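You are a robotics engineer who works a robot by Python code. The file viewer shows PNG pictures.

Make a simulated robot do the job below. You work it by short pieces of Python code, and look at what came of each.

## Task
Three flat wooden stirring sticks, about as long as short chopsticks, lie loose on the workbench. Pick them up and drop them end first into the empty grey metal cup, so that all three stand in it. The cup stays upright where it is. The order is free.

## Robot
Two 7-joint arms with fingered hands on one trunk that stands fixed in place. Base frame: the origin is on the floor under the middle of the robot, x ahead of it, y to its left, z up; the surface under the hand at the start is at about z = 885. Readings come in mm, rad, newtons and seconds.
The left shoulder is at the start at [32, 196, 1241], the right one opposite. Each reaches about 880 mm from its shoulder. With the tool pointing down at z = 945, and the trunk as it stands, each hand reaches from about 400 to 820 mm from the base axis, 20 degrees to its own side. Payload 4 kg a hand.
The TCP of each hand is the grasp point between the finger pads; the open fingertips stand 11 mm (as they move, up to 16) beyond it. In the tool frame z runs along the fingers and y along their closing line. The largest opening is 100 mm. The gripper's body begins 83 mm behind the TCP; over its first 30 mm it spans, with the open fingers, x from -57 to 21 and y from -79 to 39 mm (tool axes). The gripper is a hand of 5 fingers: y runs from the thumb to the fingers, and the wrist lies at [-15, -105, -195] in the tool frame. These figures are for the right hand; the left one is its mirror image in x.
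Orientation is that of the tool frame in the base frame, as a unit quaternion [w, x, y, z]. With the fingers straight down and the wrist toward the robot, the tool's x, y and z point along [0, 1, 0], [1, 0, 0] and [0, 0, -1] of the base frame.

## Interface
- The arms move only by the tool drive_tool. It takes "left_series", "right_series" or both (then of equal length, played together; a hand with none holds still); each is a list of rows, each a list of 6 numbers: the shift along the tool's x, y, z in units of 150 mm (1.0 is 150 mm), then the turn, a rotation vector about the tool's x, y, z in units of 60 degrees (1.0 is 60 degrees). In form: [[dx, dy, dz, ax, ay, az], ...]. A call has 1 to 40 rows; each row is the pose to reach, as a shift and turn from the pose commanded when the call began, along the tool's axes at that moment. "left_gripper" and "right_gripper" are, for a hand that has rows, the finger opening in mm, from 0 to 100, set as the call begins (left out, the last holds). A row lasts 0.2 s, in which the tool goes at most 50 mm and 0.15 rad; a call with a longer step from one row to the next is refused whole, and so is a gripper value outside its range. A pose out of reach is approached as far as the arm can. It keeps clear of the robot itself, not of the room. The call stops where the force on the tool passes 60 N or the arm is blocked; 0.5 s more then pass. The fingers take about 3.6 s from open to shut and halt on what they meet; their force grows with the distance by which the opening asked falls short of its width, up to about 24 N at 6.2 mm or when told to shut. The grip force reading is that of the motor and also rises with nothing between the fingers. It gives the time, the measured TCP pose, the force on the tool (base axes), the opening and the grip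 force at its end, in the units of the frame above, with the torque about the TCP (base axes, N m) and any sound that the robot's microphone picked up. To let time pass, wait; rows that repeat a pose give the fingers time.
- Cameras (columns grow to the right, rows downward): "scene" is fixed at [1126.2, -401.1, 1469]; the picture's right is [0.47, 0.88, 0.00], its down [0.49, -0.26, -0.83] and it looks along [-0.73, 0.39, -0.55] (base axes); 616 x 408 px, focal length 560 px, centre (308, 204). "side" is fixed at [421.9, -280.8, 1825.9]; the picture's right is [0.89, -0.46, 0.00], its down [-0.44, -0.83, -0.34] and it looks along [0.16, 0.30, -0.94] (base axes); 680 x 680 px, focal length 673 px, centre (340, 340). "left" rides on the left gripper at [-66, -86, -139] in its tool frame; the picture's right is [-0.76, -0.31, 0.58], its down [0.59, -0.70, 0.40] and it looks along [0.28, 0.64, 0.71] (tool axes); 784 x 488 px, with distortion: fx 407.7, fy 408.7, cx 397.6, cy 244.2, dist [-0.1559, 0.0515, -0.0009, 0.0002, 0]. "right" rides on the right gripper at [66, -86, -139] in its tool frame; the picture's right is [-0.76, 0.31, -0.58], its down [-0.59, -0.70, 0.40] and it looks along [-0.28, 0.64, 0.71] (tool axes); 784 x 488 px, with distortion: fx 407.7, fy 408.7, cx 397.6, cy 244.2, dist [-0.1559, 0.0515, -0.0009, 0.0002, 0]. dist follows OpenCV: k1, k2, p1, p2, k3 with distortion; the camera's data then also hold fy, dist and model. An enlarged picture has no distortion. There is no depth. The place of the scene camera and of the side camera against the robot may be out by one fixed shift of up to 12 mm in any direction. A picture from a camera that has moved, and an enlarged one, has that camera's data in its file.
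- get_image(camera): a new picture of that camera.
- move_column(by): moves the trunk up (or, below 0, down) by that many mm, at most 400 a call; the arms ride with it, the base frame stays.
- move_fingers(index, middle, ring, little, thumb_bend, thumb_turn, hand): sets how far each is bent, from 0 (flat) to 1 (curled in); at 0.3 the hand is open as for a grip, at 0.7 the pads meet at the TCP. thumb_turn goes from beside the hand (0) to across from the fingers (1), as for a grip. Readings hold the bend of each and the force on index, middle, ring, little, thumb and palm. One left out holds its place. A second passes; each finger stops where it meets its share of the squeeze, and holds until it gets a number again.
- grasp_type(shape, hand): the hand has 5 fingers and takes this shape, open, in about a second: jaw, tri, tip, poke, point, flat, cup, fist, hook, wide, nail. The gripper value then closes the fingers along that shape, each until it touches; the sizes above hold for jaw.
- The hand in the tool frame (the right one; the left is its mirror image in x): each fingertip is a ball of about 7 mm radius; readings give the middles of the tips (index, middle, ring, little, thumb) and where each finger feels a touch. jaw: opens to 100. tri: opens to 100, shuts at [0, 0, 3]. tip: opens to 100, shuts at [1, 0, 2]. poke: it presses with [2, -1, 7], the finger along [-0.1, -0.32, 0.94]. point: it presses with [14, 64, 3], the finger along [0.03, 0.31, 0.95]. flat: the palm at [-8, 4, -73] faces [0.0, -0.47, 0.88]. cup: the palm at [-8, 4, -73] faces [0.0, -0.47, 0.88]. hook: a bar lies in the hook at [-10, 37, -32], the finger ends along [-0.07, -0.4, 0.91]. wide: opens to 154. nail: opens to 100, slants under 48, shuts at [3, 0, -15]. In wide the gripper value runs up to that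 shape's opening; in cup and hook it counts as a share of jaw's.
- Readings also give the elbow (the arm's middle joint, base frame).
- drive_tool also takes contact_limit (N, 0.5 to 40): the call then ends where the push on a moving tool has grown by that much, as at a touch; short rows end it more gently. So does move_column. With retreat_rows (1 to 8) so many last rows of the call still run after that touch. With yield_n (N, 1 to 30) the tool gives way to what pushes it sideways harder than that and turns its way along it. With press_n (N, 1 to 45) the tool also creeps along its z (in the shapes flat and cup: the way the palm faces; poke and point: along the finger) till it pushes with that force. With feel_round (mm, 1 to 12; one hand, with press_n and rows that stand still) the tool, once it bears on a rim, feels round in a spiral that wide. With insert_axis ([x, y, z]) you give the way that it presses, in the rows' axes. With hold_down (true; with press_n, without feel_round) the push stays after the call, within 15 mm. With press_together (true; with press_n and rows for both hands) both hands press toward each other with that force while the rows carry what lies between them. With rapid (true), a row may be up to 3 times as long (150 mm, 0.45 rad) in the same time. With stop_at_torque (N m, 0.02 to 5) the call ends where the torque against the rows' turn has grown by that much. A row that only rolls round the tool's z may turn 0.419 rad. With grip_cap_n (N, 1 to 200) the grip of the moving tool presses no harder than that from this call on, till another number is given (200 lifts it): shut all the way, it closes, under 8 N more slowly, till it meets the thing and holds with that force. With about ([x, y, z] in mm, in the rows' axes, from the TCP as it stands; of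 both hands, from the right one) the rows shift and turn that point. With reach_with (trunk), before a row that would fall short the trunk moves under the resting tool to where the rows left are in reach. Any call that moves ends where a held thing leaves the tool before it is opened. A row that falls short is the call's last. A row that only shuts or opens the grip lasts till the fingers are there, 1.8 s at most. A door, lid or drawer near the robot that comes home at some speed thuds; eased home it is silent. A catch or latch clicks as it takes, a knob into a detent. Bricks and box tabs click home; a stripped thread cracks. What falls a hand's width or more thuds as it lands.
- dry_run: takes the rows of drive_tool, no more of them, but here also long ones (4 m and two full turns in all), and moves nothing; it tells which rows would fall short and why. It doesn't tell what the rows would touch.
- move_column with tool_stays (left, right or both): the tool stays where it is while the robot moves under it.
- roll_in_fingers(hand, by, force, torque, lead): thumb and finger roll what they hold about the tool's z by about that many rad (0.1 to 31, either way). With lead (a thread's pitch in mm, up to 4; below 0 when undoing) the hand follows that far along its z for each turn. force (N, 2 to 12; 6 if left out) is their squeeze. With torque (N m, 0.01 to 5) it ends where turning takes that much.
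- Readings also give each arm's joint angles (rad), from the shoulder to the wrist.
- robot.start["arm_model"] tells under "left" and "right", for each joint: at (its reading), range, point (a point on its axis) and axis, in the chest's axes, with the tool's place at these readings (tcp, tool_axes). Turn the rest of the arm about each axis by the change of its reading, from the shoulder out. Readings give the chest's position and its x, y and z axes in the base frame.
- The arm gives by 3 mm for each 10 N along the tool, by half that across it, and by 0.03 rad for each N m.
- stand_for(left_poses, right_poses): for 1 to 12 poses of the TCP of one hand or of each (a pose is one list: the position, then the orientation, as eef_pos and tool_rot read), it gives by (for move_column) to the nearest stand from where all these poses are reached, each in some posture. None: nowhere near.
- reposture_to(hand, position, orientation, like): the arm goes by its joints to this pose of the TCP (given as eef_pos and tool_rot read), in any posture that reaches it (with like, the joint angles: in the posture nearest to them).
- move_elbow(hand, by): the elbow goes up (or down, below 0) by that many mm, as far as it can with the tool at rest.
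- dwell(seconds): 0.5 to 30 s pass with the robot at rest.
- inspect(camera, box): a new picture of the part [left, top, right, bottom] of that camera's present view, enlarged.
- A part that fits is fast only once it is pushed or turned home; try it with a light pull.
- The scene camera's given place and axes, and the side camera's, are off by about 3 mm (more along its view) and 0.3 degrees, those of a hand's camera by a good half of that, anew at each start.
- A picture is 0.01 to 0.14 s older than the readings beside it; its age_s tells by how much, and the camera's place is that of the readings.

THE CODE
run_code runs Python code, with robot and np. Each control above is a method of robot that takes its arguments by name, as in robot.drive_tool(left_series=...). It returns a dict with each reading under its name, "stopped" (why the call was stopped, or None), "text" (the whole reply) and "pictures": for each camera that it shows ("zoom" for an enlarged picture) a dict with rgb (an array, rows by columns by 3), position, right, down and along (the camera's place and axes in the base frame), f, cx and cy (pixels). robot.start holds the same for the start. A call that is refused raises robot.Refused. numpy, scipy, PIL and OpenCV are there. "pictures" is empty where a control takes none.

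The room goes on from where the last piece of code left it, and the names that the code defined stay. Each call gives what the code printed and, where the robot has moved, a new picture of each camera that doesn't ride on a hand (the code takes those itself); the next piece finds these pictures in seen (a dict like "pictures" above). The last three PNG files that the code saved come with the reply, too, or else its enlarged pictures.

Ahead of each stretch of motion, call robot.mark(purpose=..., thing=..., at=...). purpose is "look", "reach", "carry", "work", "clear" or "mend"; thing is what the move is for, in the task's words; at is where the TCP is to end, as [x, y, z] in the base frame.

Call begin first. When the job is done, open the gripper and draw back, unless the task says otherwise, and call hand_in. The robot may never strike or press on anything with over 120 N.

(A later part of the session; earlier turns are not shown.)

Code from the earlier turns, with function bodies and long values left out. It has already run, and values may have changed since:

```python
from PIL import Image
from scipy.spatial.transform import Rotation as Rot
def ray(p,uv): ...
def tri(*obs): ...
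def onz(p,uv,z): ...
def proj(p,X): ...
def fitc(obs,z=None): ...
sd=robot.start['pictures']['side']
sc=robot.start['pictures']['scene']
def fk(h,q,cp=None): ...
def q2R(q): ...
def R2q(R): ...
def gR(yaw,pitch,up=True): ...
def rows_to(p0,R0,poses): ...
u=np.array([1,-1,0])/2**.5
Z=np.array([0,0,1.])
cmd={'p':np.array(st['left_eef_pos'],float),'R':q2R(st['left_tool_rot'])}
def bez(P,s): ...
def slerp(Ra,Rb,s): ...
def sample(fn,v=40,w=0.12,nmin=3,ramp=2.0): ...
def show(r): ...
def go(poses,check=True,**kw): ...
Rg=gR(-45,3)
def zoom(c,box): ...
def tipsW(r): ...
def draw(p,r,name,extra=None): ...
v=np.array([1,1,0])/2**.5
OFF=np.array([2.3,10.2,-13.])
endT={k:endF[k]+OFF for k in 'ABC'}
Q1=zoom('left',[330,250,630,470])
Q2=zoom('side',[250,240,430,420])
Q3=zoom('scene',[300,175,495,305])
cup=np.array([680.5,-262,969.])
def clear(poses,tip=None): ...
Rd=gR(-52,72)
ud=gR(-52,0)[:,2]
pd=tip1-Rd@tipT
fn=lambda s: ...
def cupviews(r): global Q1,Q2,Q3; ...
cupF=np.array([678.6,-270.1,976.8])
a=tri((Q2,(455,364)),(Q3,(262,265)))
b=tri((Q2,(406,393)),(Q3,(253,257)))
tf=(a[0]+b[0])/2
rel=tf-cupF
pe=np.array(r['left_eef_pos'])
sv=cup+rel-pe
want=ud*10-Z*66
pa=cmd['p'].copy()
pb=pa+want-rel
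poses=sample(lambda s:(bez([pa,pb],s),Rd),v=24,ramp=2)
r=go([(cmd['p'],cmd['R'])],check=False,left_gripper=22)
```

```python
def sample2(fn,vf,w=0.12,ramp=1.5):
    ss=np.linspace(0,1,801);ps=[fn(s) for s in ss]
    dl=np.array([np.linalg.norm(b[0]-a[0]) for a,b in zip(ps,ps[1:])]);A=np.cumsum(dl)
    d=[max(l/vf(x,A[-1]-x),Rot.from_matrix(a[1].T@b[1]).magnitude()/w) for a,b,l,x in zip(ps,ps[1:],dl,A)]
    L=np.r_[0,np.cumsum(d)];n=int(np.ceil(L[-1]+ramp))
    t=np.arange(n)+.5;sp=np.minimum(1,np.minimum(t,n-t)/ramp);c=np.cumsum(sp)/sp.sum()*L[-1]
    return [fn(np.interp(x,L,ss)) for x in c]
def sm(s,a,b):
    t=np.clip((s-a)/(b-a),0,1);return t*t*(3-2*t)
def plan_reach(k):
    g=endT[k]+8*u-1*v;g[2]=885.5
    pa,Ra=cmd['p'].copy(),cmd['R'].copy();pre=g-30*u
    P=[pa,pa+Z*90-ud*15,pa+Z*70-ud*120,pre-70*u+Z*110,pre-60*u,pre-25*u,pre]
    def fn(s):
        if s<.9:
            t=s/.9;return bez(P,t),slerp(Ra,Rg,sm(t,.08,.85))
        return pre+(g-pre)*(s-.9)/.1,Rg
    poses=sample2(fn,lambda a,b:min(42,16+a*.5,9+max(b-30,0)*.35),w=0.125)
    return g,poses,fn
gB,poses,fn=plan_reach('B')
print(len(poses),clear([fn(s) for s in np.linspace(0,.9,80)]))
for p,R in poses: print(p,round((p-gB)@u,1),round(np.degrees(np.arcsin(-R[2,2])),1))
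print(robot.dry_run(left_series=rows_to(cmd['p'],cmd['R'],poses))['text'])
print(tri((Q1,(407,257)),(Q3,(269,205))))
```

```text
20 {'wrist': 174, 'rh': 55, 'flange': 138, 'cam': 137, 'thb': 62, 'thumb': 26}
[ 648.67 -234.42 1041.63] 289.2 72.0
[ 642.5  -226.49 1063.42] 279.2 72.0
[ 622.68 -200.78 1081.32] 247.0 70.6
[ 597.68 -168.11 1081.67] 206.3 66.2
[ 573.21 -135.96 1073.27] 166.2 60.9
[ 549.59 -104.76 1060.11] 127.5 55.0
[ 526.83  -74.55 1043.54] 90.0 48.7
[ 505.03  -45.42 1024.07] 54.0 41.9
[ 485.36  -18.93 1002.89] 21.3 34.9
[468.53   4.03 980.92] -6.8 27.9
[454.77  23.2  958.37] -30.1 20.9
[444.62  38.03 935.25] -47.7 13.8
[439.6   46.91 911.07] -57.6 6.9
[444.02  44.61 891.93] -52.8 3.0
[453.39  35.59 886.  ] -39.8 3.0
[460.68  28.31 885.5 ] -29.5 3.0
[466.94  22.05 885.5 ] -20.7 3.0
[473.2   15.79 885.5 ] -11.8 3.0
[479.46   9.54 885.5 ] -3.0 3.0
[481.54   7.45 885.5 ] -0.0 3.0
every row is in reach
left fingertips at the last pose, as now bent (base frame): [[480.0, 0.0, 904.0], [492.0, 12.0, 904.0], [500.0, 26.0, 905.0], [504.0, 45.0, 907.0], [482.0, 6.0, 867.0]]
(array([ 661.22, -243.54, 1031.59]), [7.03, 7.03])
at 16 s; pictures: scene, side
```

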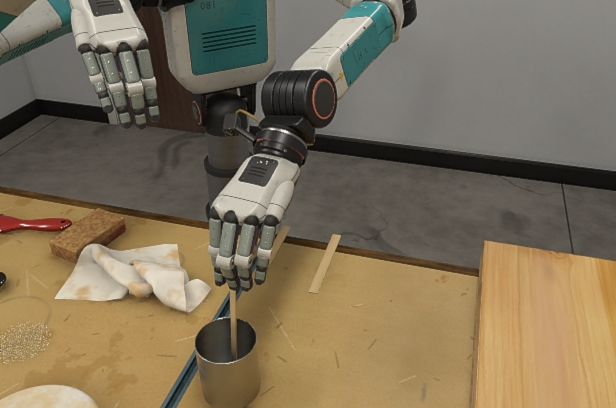

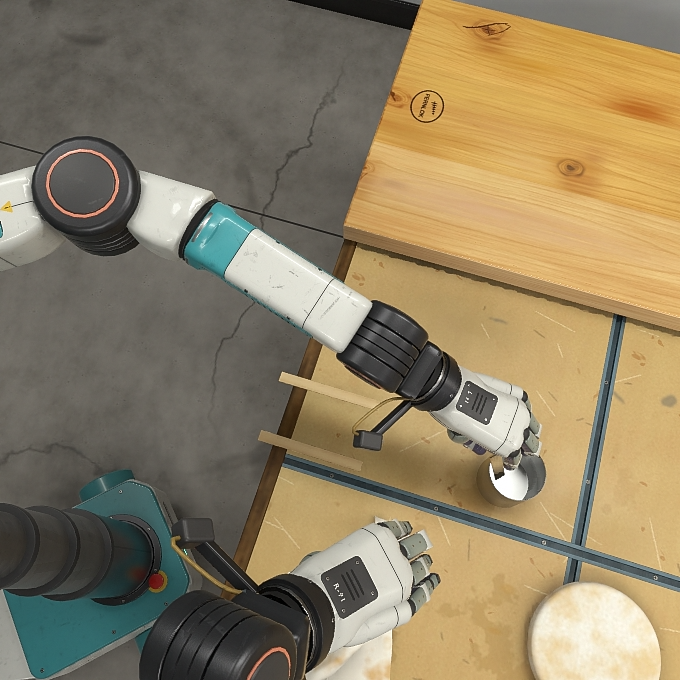

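```python
robot.mark(purpose='reach',thing='second stirring stick',at=list(map(float,gB)))
r=go(poses)
def gripviews(r):
    global Q1,Q2,Q3
    pf=np.array(r['left_eef_pos'])-OFF
    a=proj(sd,pf)[0];b=proj(sc,pf)[0]
    Q1=zoom('left',[330,250,530,400]);Q2=zoom('side',[a[0]-55,a[1]-65,a[0]+115,a[1]+105]);Q3=zoom('scene',[b[0]-95,b[1]-45,b[0]+85,b[1]+75])
    draw(Q1,r,'a.png');Image.fromarray(Q2['rgb']).save('b.png');Image.fromarray(Q3['rgb']).save('c.png')
gripviews(r)
```

```text
t 20.9 stopped None
  eef_pos [479.6, 8.3, 886.8]
  tool_rot [0.634, 0.67, 0.28, 0.266]
  force [0.7, -0.3, 0.4]
  moment [-0.01, 0.05, 0.01]
  gripper_width 21.2
  grasp_force 0.0
  bend [0.61, 0.61, 0.61, 0.61, 0.61, 1.0]
  finger forces [0.0, 0.0, 0.0, 0.0, 0.1, 0.0]
  fingertips [[-5.8, 17.9, 3.5], [10.7, 17.4, 4.0], [27.1, 19.2, 0.0], [43.7, 20.3, -10.3], [-0.3, -18.9, 3.2]]
  joint angles [0.038, 0.164, -0.332, 1.374, -0.333, 0.958, 0.583]
  elbow [62.8, 241.6, 904.1]
  chest [13.4, -0.1, 1241.1] right [440.3, -269.0, 1178.8] [-1.3, -0.1, 0.5]
  err [-1.94  0.85  1.3 ] [0.13 0.44 0.06]
  * left joints allow a turn about the tool's z of [3.316, -1.222]
at 21 s; pictures: scene, side, a.png, b.png, c.png
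```

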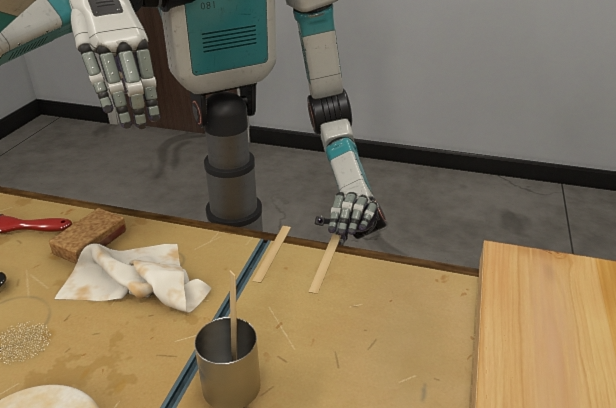

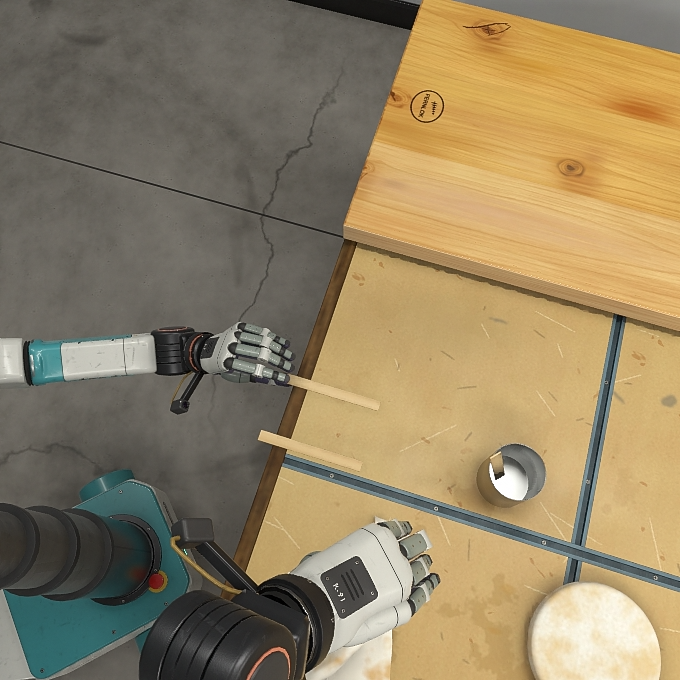

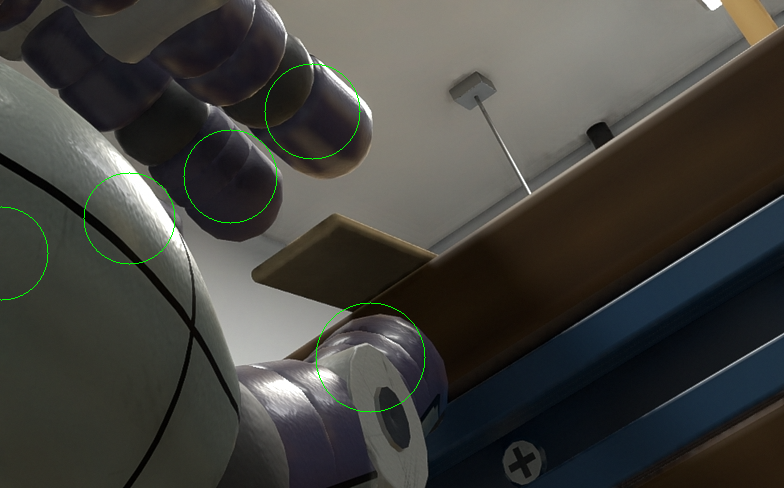

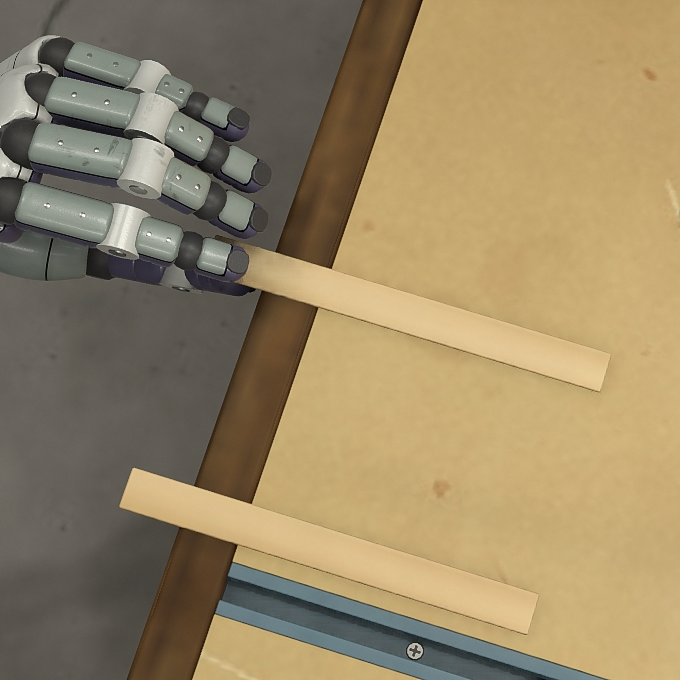

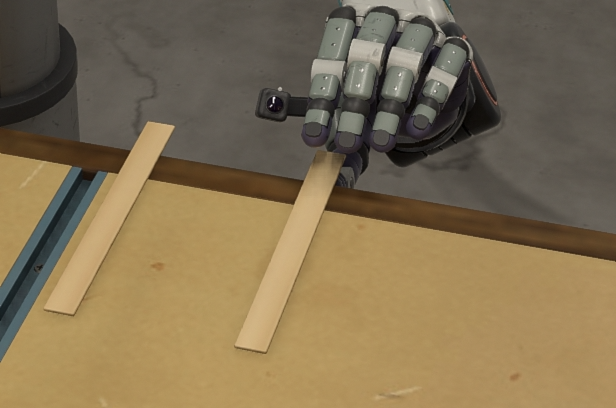

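```python
r=go([(cmd['p'],cmd['R'])],check=False,left_gripper=0,grip_cap_n=12)
gripviews(r)
C2=zoom('side',[455,420,570,535]);C3=zoom('scene',[130,260,350,408])
Image.fromarray(np.hstack([Q2['rgb'],C2['rgb']])).save('b.png');Image.fromarray(np.hstack([Q3['rgb'],C3['rgb']])).save('c.png')
```

```text
t 22.8 stopped None
  eef_pos [479.8, 8.4, 886.7]
  tool_rot [0.634, 0.671, 0.28, 0.265]
  force [-0.3, 1.1, 0.6]
  moment [-0.03, -0.01, 0.01]
  gripper_width 1.7
  grasp_force 11.5
  bend [0.67, 0.72, 0.71, 0.72, 0.73, 1.0]
  finger forces [3.9, 0.1, 0.0, 0.0, 5.6, 0.0]
  fingertips [[-5.9, 11.5, 3.1], [11.4, 1.3, 3.8], [26.8, 3.8, -0.3], [42.9, 5.3, -11.8], [-0.7, 0.9, 0.5]]
  joint angles [0.038, 0.164, -0.332, 1.372, -0.333, 0.958, 0.583]
  elbow [62.8, 241.6, 904.1]
  chest [13.3, -0.2, 1241.1] right [440.3, -268.9, 1178.9] [0.0, 0.1, 0.2]
  err [-1.74  0.95  1.2 ] [0.23 0.33 0.02]
  * left_mean force [0.13, 0.02, 0.07]
  * left_touch [[-4.4, 7.6, 3.6], None, None, None, [-0.9, 4.2, 0.4]]
  * right_mean force [0.11, 0.01, 0.06]
  * left joints allow a turn about the tool's z of [3.316, -1.222]
at 23 s; pictures: scene, side, a.png, b.png, c.png
```

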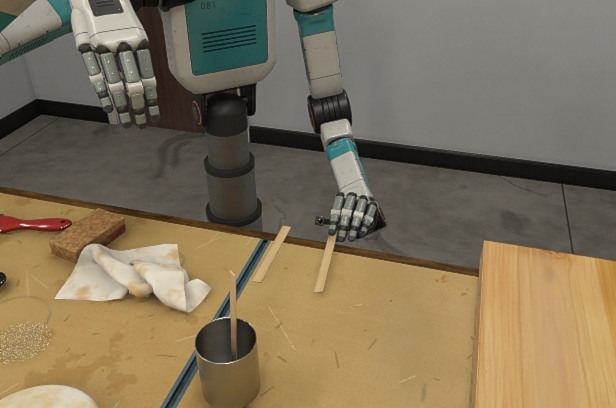

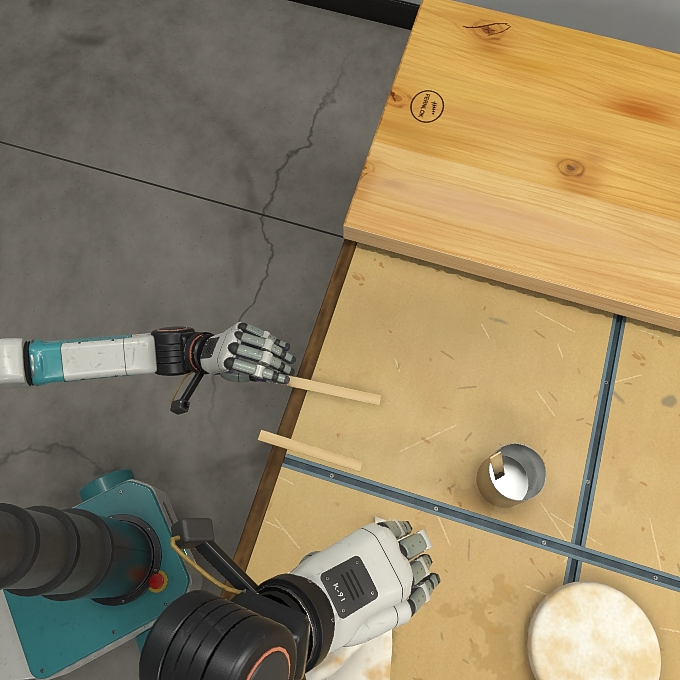

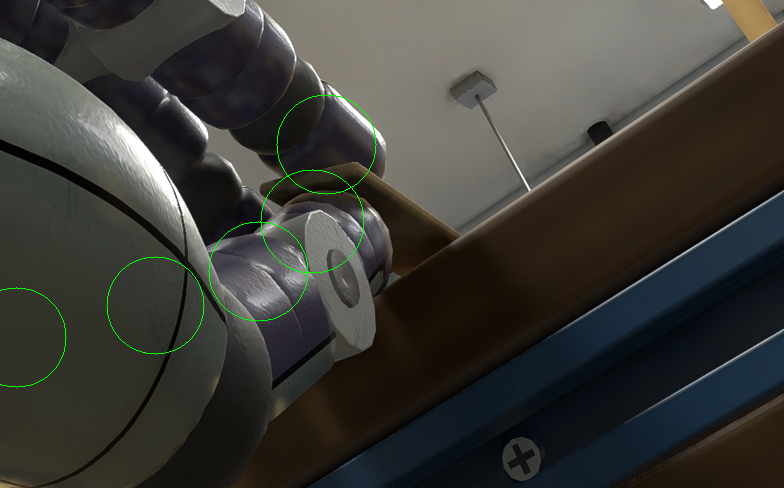

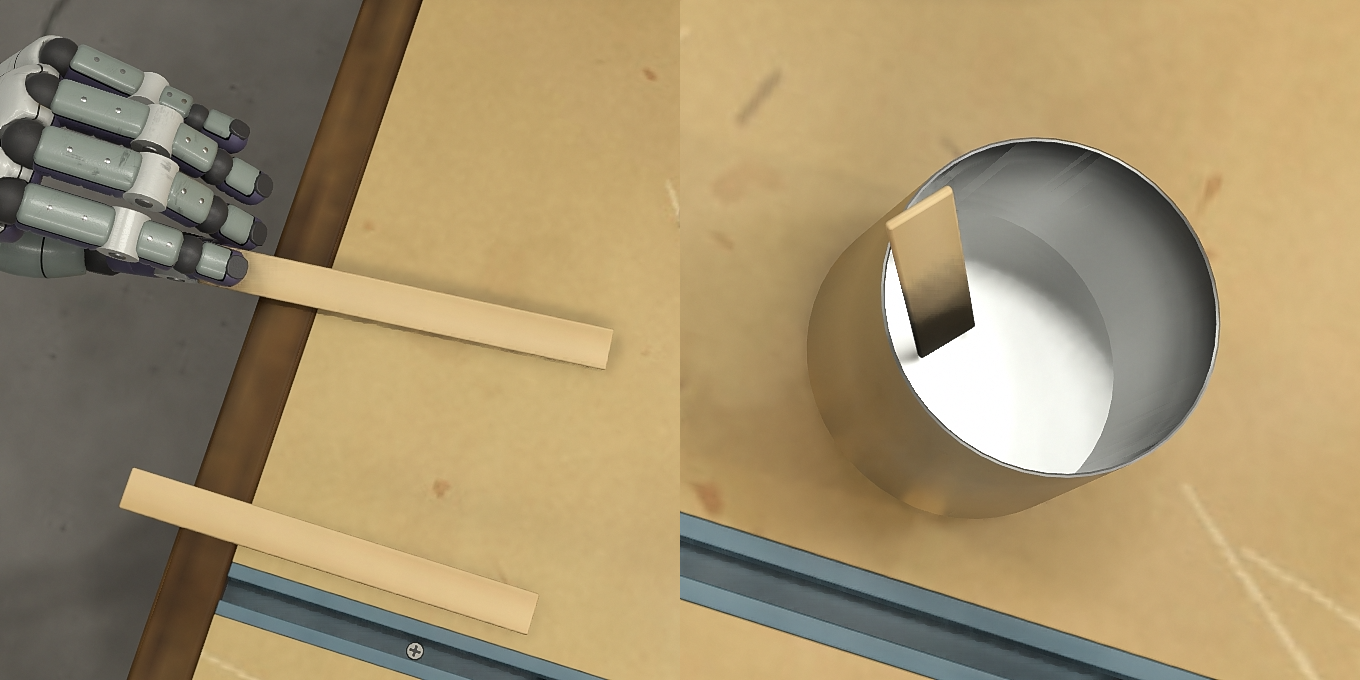

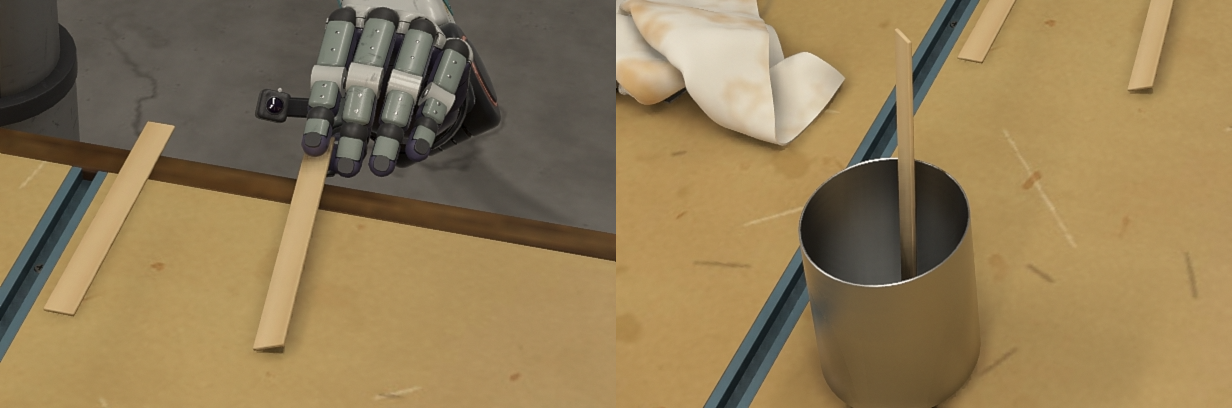

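```python
t1=tri((C2,(207,226)),(C3,(279,29)));t2=tri((C2,(271,188)),(C3,(294,42)));print(t1,t2)
top1=(t1[0]+t2[0])/2-cupF+cup;bot1=onz(C2,(268,342),895)-cupF+cup;print(top1,bot1,np.linalg.norm(top1-bot1))
pa=cmd['p'].copy();pb=pa+Z*55
poses=sample(lambda s:(bez([pa,pb],s),Rg),v=18,ramp=1.5)
robot.mark(purpose='carry',thing='second stirring stick',at=list(map(float,pb)))
r=go(poses)
gripviews(r)
```

```text
(array([ 638.75, -243.77, 1041.2 ]), [0.82, 0.82]) (array([ 653.1 , -242.96, 1044.41]), [0.36, 0.36])
[ 647.83 -235.26 1035.01] [ 679.57 -257.19  887.2 ] 152.7585207307154
t 24.3 stopped None
  eef_pos [480.5, 7.1, 942.6]
  tool_rot [0.634, 0.672, 0.279, 0.263]
  force [0.0, -0.1, 0.0]
  moment [0.01, 0.04, 0.0]
  gripper_width 0.0
  grasp_force 12.1
  bend [0.67, 0.72, 0.72, 0.72, 0.71, 1.0]
  finger forces [6.6, 0.1, 0.0, 0.1, 9.7, 0.0]
  fingertips [[-4.8, 11.8, 3.0], [10.9, 0.2, 2.5], [27.0, 2.3, -0.2], [43.1, 3.6, -11.8], [-1.0, -0.7, 0.8]]
  joint angles [0.009, 0.211, -0.342, 1.595, -0.335, 0.784, 0.644]
  elbow [48.5, 258.6, 903.9]
  chest [13.3, -0.2, 1241.1] right [440.3, -269.0, 1178.8] [-0.6, -0.3, 0.0]
  err [-1.04 -0.35  2.1 ] [ 0.34  0.08 -0.02]
  * left_touch [[-4.2, 7.4, 1.4], None, None, None, [0.0, 3.1, 2.3]]
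  * left joints allow a turn about the tool's z of [3.316, -1.222]
at 24 s; pictures: scene, side, a.png, b.png, c.png
```

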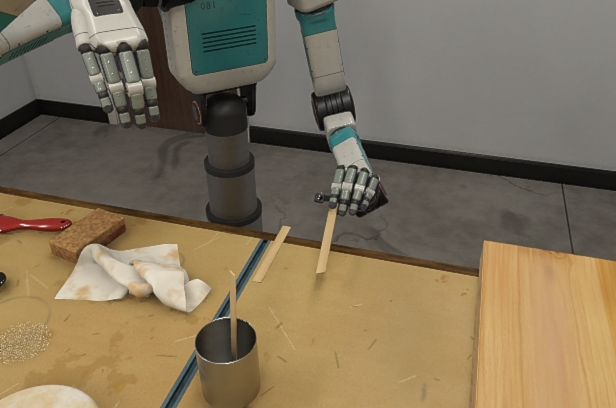

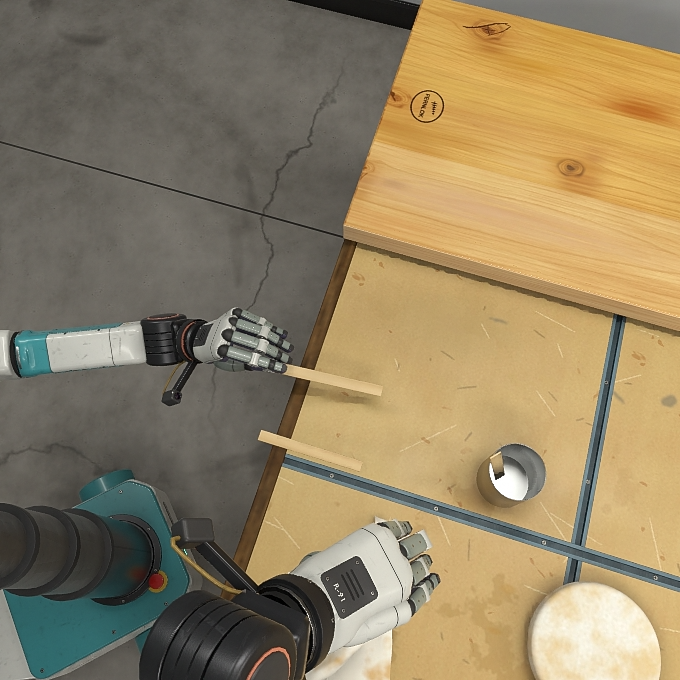

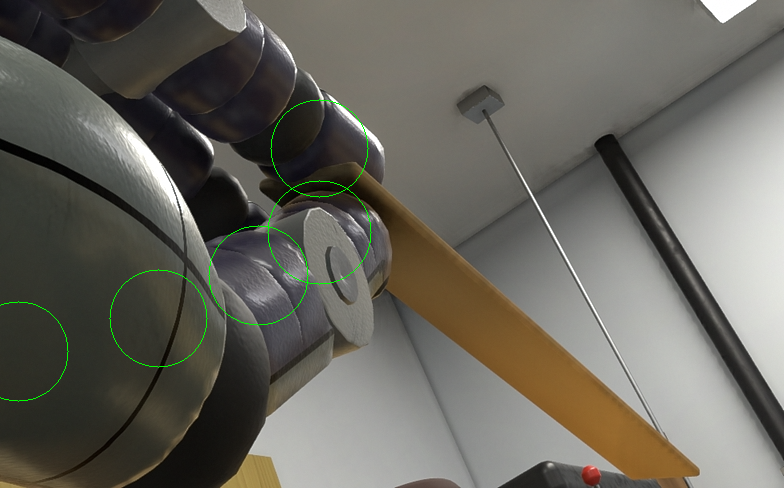

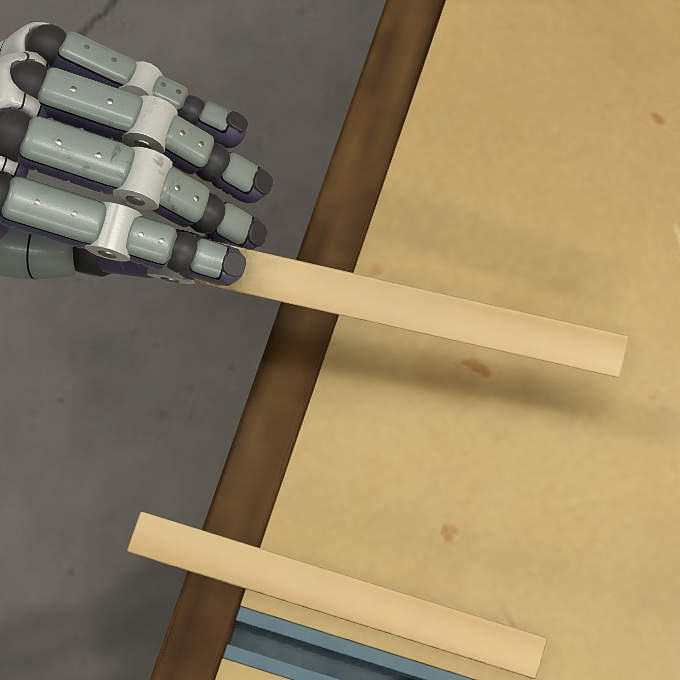

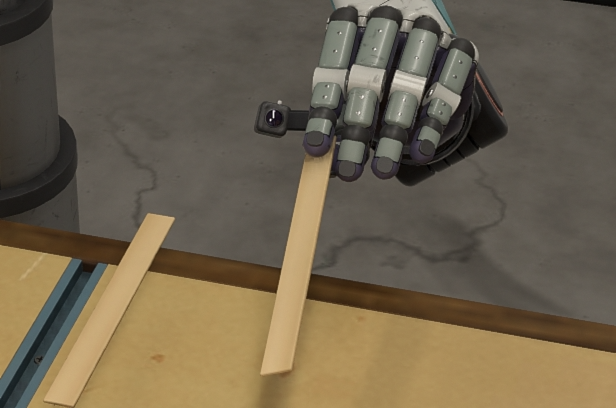

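```python
pe=np.array(r['left_eef_pos']);Re=q2R(r['left_tool_rot'])
a=tri((Q2,(628,337)),(Q3,(293,369)));b=tri((Q2,(620,377)),(Q3,(261,374)));print(a,b)
tipT=Re.T@((a[0]+b[0])/2+OFF+Z*2-pe);print(tipT)
Rd=gR(-56,77);ud=gR(-56,0)[:,2]
ax=Rd@(tipT-np.array([-2,5,2]));ax/=np.linalg.norm(ax);print('axis',ax,ax@u,ax@v)
entry=cup+6*u+6*v
tip1=entry+ax*(78/ax[2])
pd=tip1-Rd@tipT;print(tip1,pd)
pa,Ra=cmd['p'].copy(),cmd['R'].copy()
fn=lambda s:(bez([pa,pa+Z*130+v*10,pd-ud*140+Z*12+v*15,pd],s),slerp(Ra,Rd,s))
dense=[fn(s) for s in np.linspace(0,1,100)]
def segclear(dense,tip,top,bot):
    B=np.array([top+(bot-top)*t for t in np.linspace(0,1,40)])
    return min(np.linalg.norm(B-(p+R@tip*t),axis=1).min() for p,R in dense for t in np.linspace(0,1,20))
poses=sample(fn,v=38,w=0.11,ramp=2.5);print(len(poses),clear(dense,tipT),segclear(dense,tipT,top1,bot1))
print(robot.dry_run(left_series=rows_to(cmd['p'],cmd['R'],poses+[(pd+ax*128,Rd)]))['text'])
```

```text
(array([590.07, -86.13, 939.19]), [0.62, 0.62]) (array([581.6 , -96.56, 934.37]), [0.25, 0.25])
[ 13.52  -8.72 139.27]
axis [ 0.16 -0.04 -0.99] 0.1451820855738947 0.08570259487768031
[ 676.07 -258.67 1047.  ] [ 652.08 -247.3  1184.66]
15 {'wrist': 144, 'rh': 67, 'flange': 108, 'cam': 107, 'thb': 35, 'thumb': 28, 'tip_table': 40, 'tip_cup': 78} 23.960991581221222
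every row is in reach
left fingertips at the last pose, as now bent (base frame): [[675.0, -265.0, 1058.0], [682.0, -247.0, 1056.0], [696.0, -239.0, 1059.0], [709.0, -230.0, 1071.0], [672.0, -253.0, 1058.0]]
at 24 s; pictures: scene, side
```

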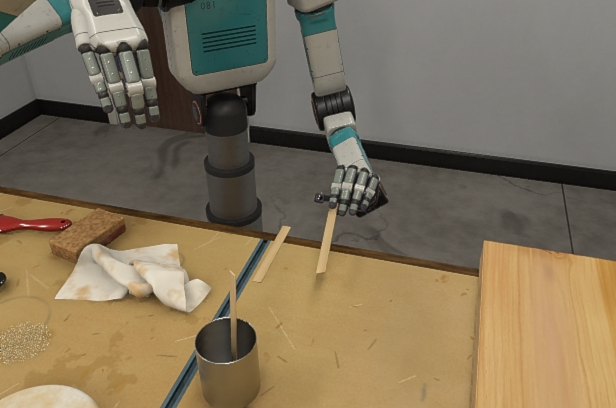

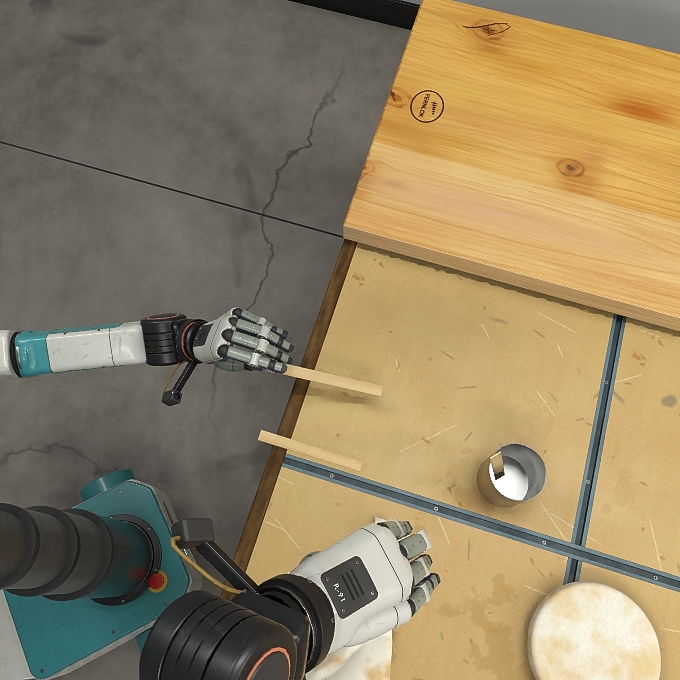

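```python
Rd=gR(-56,74)
ax=Rd@(tipT-np.array([-2,5,2]));ax/=np.linalg.norm(ax)
tip1=entry+ax*(78/ax[2]);pd=tip1-Rd@tipT
poses=sample(fn,v=38,w=0.11,ramp=2.5)
robot.mark(purpose='carry',thing='second stirring stick',at=list(map(float,pd)))
r=go(poses)
cupviews(r)
```

```text
t 27.7 stopped None
  eef_pos [646.2, -238.4, 1183.2]
  tool_rot [0.133, 0.947, 0.291, 0.042]
  force [0.3, 0.1, 0.0]
  moment [0.01, 0.01, -0.01]
  gripper_width 0.0
  grasp_force 11.9
  bend [0.67, 0.73, 0.72, 0.72, 0.71, 1.0]
  finger forces [6.7, 0.0, 0.1, 0.0, 9.0, 0.0]
  fingertips [[-4.8, 11.8, 3.0], [10.8, -1.5, 3.2], [27.4, 0.9, -0.1], [42.3, 3.2, -13.0], [-1.0, -0.7, 0.8]]
  joint angles [1.787, -0.075, -1.546, 0.881, 1.703, -0.768, -0.01]
  elbow [366.7, 138.5, 1303.0]
  chest [13.4, -0.1, 1241.2] right [440.4, -268.8, 1178.9] [0.3, 0.1, -0.1]
  err [ 0.53 -0.47 -0.08] [-0.03  0.17 -0.14]
  * left_touch [[-4.4, 7.1, 2.2], None, None, None, [-1.7, 4.1, 1.2]]
  * left joints allow a turn about the tool's z of [0.349, -1.222]
at 28 s; pictures: scene, side, a.png, b.png, c.png
```

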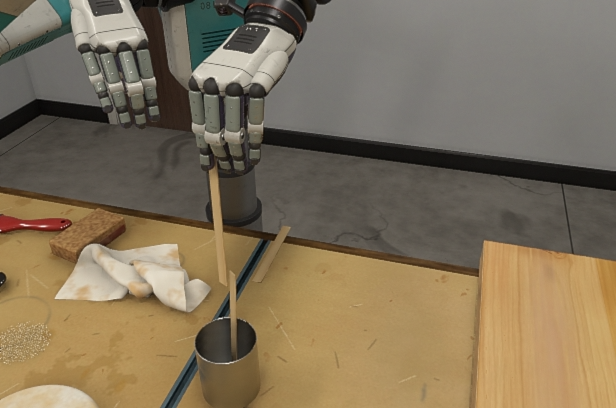

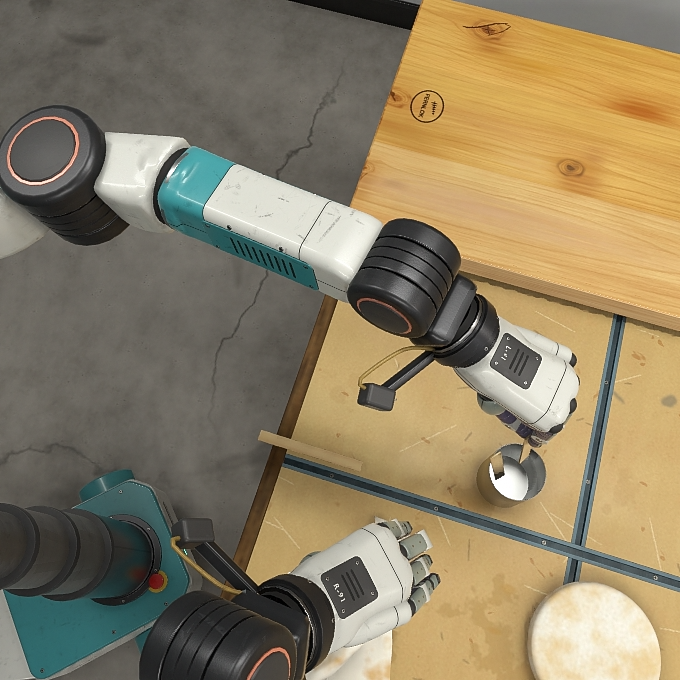

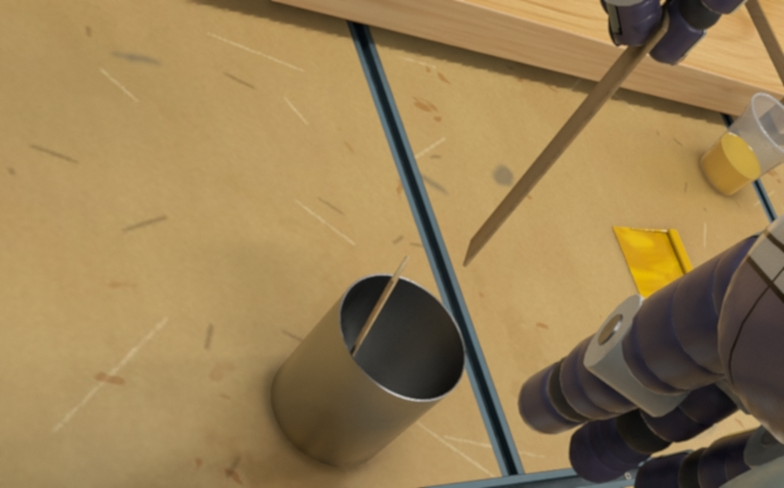

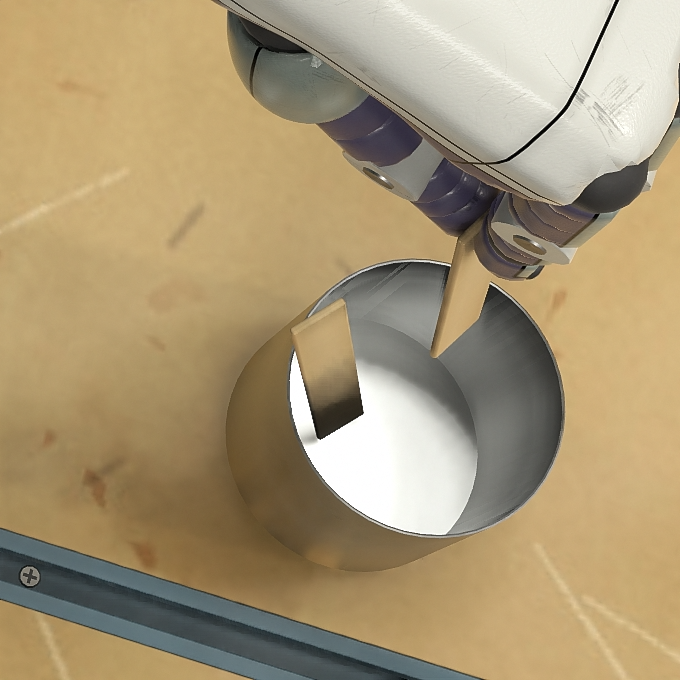

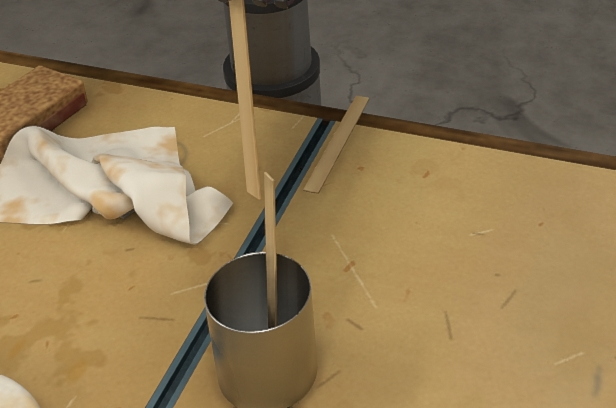

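```python
a=tri((Q2,(478,318)),(Q3,(260,199)));b=tri((Q2,(434,358)),(Q3,(247,191)));print(a,b)
rel=(a[0]+b[0])/2-cupF;print('tip rel cup',rel,rel@u,rel@v)
assert np.linalg.norm(rel[:2])<25 and 60<rel[2]<95
want=16*u+9*v-Z*50
pa=cmd['p'].copy();pb=pa+want-rel;print(pb)
th=pb+Rd@np.array([0,-19,3]);print('thumb to first top',np.linalg.norm(th-top1))
assert np.linalg.norm(th-top1)>16
poses=sample(lambda s:(bez([pa,pb],s),Rd),v=26,ramp=2)
robot.mark(purpose='carry',thing='second stirring stick',at=list(map(float,pb)))
r=go(poses)
cupviews(r)
```

```text
(array([ 676.19, -261.3 , 1053.74]), [0.05, 0.05]) (array([ 662.5 , -264.76, 1051.42]), [0.35, 0.35])
tip rel cup [-9.26  7.07 75.78] -11.543276002508462 -1.5459409584278898
[ 672.61 -249.95 1057.5 ]
thumb to first top 20.7962341678358
t 29.3 stopped None
  eef_pos [672.8, -248.9, 1057.0]
  tool_rot [0.131, 0.947, 0.291, 0.04]
  force [0.0, 0.4, -0.1]
  moment [0.02, 0.0, 0.0]
  gripper_width 0.0
  grasp_force 12.1
  bend [0.67, 0.73, 0.72, 0.72, 0.71, 1.0]
  finger forces [6.8, 0.0, 0.0, 0.0, 9.2, 0.1]
  fingertips [[-4.8, 11.8, 3.0], [10.8, -1.5, 3.2], [27.4, 0.9, -0.1], [42.3, 3.2, -13.0], [-1.0, -0.7, 0.8]]
  joint angles [1.567, -0.187, -1.567, 0.651, 1.719, -0.635, -0.232]
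  elbow [362.1, 103.0, 1226.6]
  chest [13.4, -0.4, 1241.2] right [440.4, -269.1, 1178.9] [0.3, 0.9, 0.0]
  err [ 0.19  1.05 -0.5 ] [ 0.26  0.02 -0.16]
  * left_touch [[-3.8, 6.5, 0.7], None, None, None, [-0.3, 4.1, 1.5]]
  * left joints allow a turn about the tool's z of [0.0, 0.0]
at 29 s; pictures: scene, side, a.png, b.png, c.png
```

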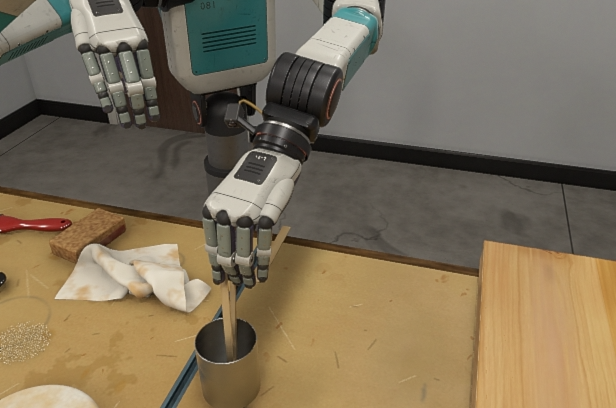

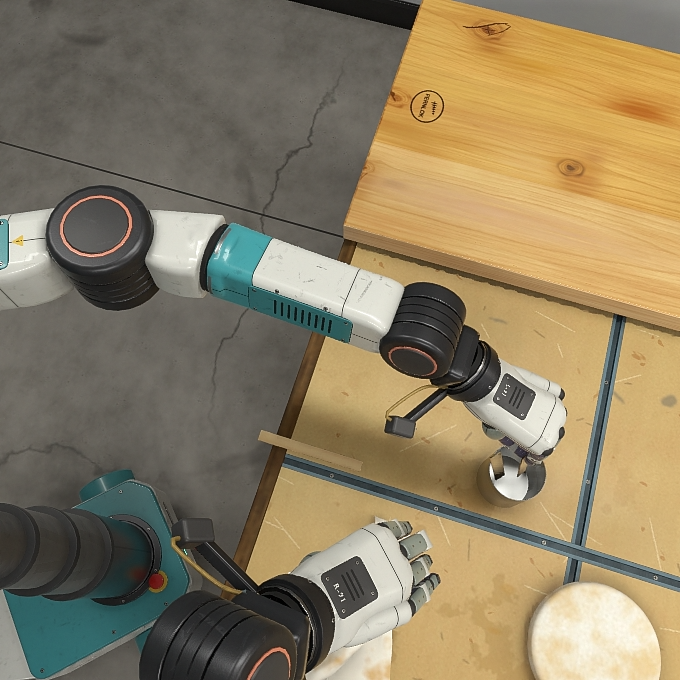

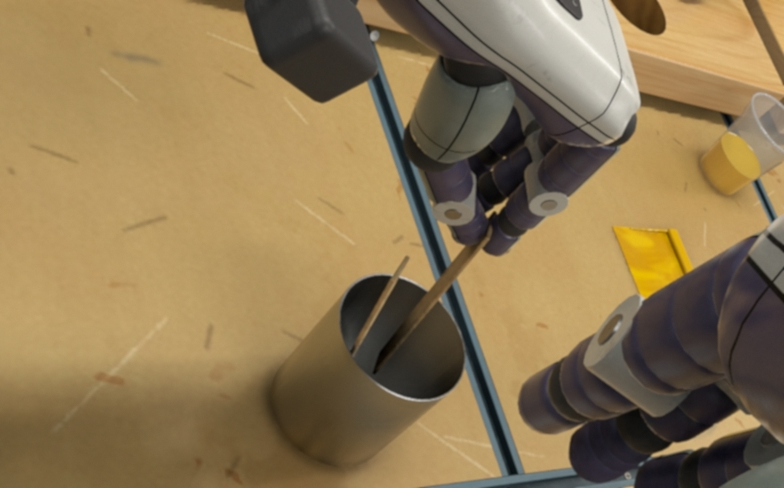

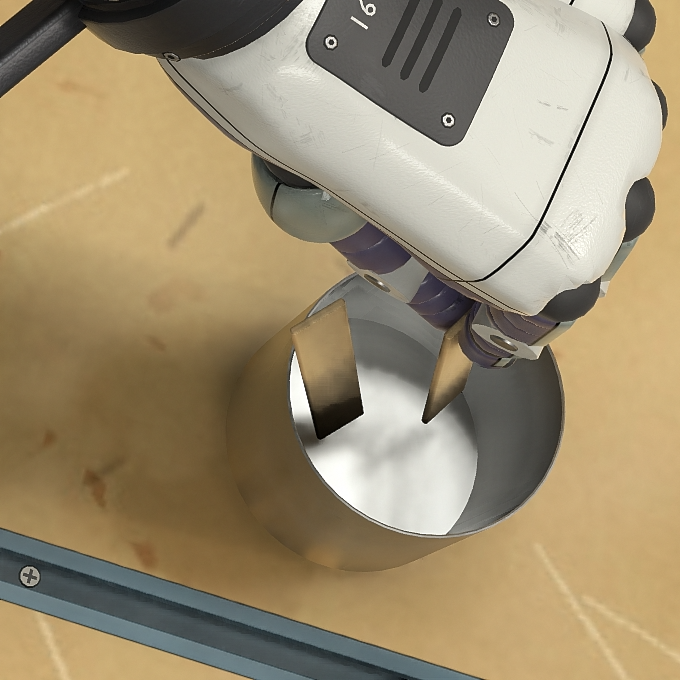

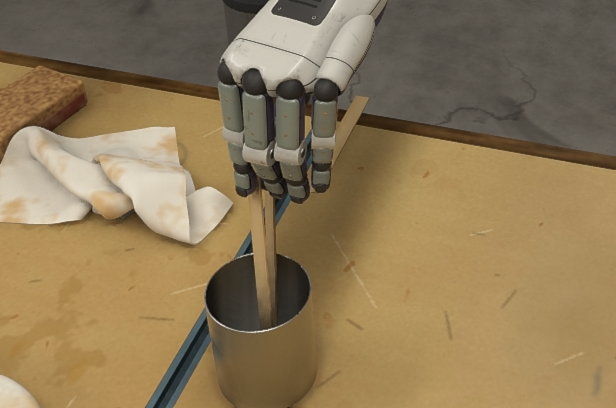

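```python
robot.mark(purpose='clear',thing='second stirring stick',at=list(map(float,cmd['p'])))
r=go([(cmd['p'],cmd['R'])],check=False,left_gripper=19)
cupviews(r)
```

```text
t 31.0 stopped None
  eef_pos [673.2, -249.1, 1056.8]
  tool_rot [0.131, 0.947, 0.291, 0.041]
  force [-1.4, -0.2, 1.0]
  moment [0.01, 0.01, 0.0]
  gripper_width 18.5
  grasp_force 0.0
  bend [0.62, 0.62, 0.62, 0.59, 0.63, 1.0]
  finger forces [0.0, 0.0, 0.0, 0.0, 0.0, 0.0]
  fingertips [[-6.1, 17.9, 4.3], [11.3, 17.3, 4.2], [27.0, 17.0, 0.0], [43.0, 21.5, -11.4], [0.1, -17.2, 2.9]]
  joint angles [1.567, -0.19, -1.567, 0.648, 1.719, -0.634, -0.234]
  elbow [361.3, 103.3, 1227.7]
  chest [13.4, -0.3, 1241.2] right [440.4, -269.1, 1178.8] [0.3, -0.3, -0.9]
  err [ 0.59  0.85 -0.7 ] [ 0.22  0.13 -0.15]
  * left_mean force [-0.13, 0.23, -0.06]
  * right_mean force [-0.02, -0.04, -0.05]
  * left joints allow a turn about the tool's z of [0.0, 0.0]
at 31 s; pictures: scene, side, a.png, b.png, c.png
```

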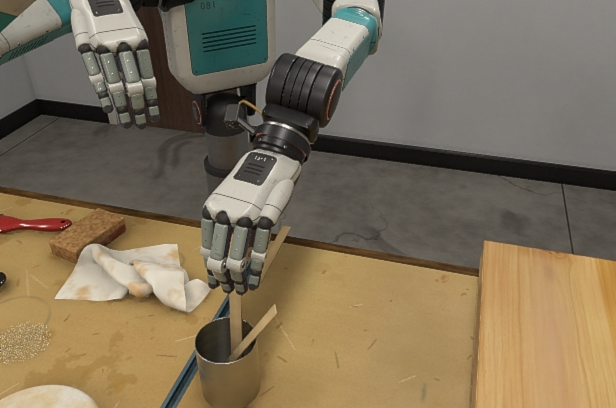

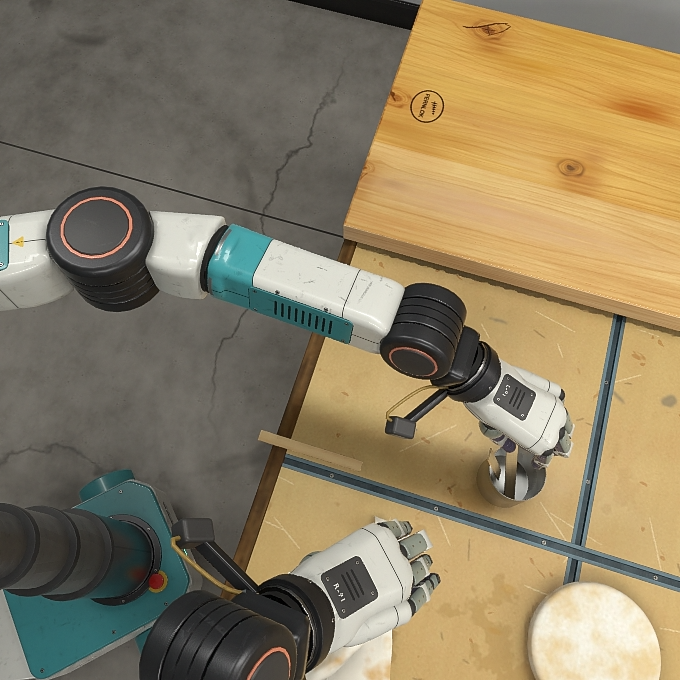

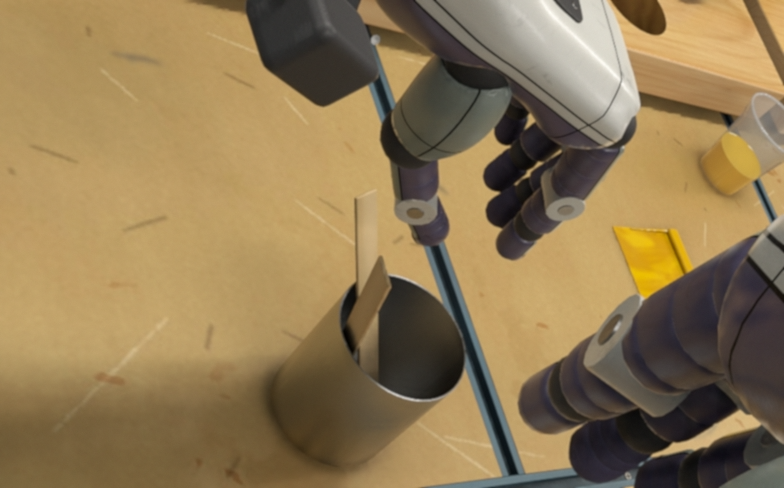

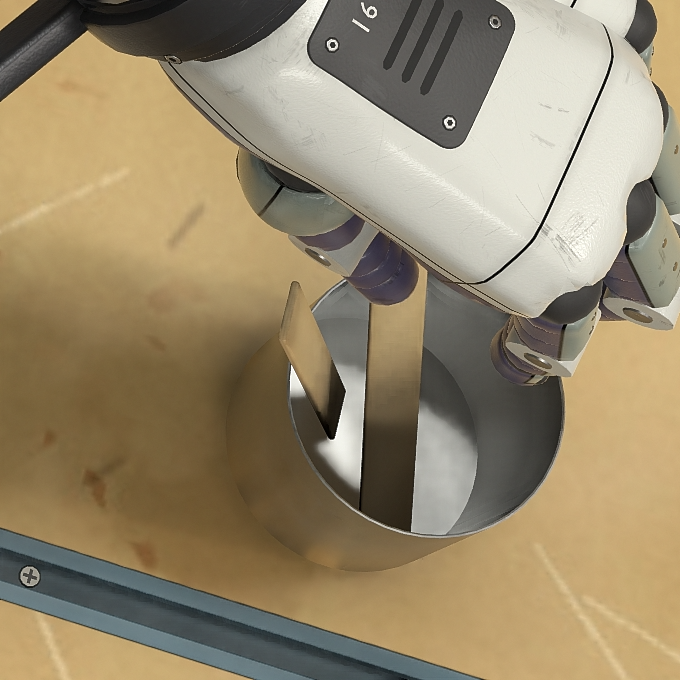

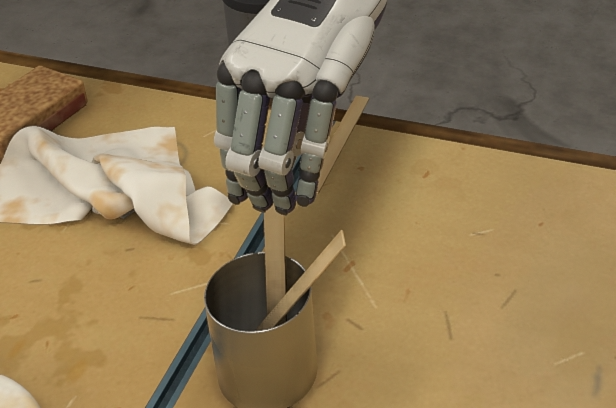

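```python
endT['A']=endT['A']+0.7*v+0.5*u
gA,poses,fn=plan_reach('A')
c=clear([fn(s) for s in np.linspace(0,.9,80)]);print(len(poses),c)
assert c['rh']>25
robot.mark(purpose='reach',thing='third stirring stick',at=list(map(float,gA)))
r=go(poses)
if r: gripviews(r)
```

```text
21 {'wrist': 174, 'rh': 56, 'flange': 137, 'cam': 137, 'thb': 61, 'thumb': 25}
t 35.7 stopped None
  eef_pos [417.5, -55.7, 887.9]
  tool_rot [0.636, 0.67, 0.278, 0.262]
  force [1.7, -0.9, 0.2]
  moment [0.01, 0.0, -0.02]
  gripper_width 17.9
  grasp_force 0.0
  bend [0.62, 0.62, 0.62, 0.59, 0.63, 1.0]
  finger forces [0.0, 0.0, 0.0, 0.1, 0.1, 0.1]
  fingertips [[-5.8, 17.1, 3.2], [11.3, 17.3, 4.2], [27.0, 17.0, 0.0], [42.7, 22.7, -11.3], [0.1, -17.2, 2.9]]
  joint angles [-0.096, 0.11, -0.433, 1.501, -0.33, 0.897, 0.443]
  elbow [13.7, 222.1, 896.9]
  chest [13.3, -0.3, 1240.9] right [440.3, -269.1, 1178.8] [-0.9, -0.3, 0.7]
  err [-1.72  0.14  2.4 ] [ 0.04 -0.08 -0.14]
  * left joints allow a turn about the tool's z of [2.967, -0.873]
at 36 s; pictures: scene, side, a.png, b.png, c.png
```

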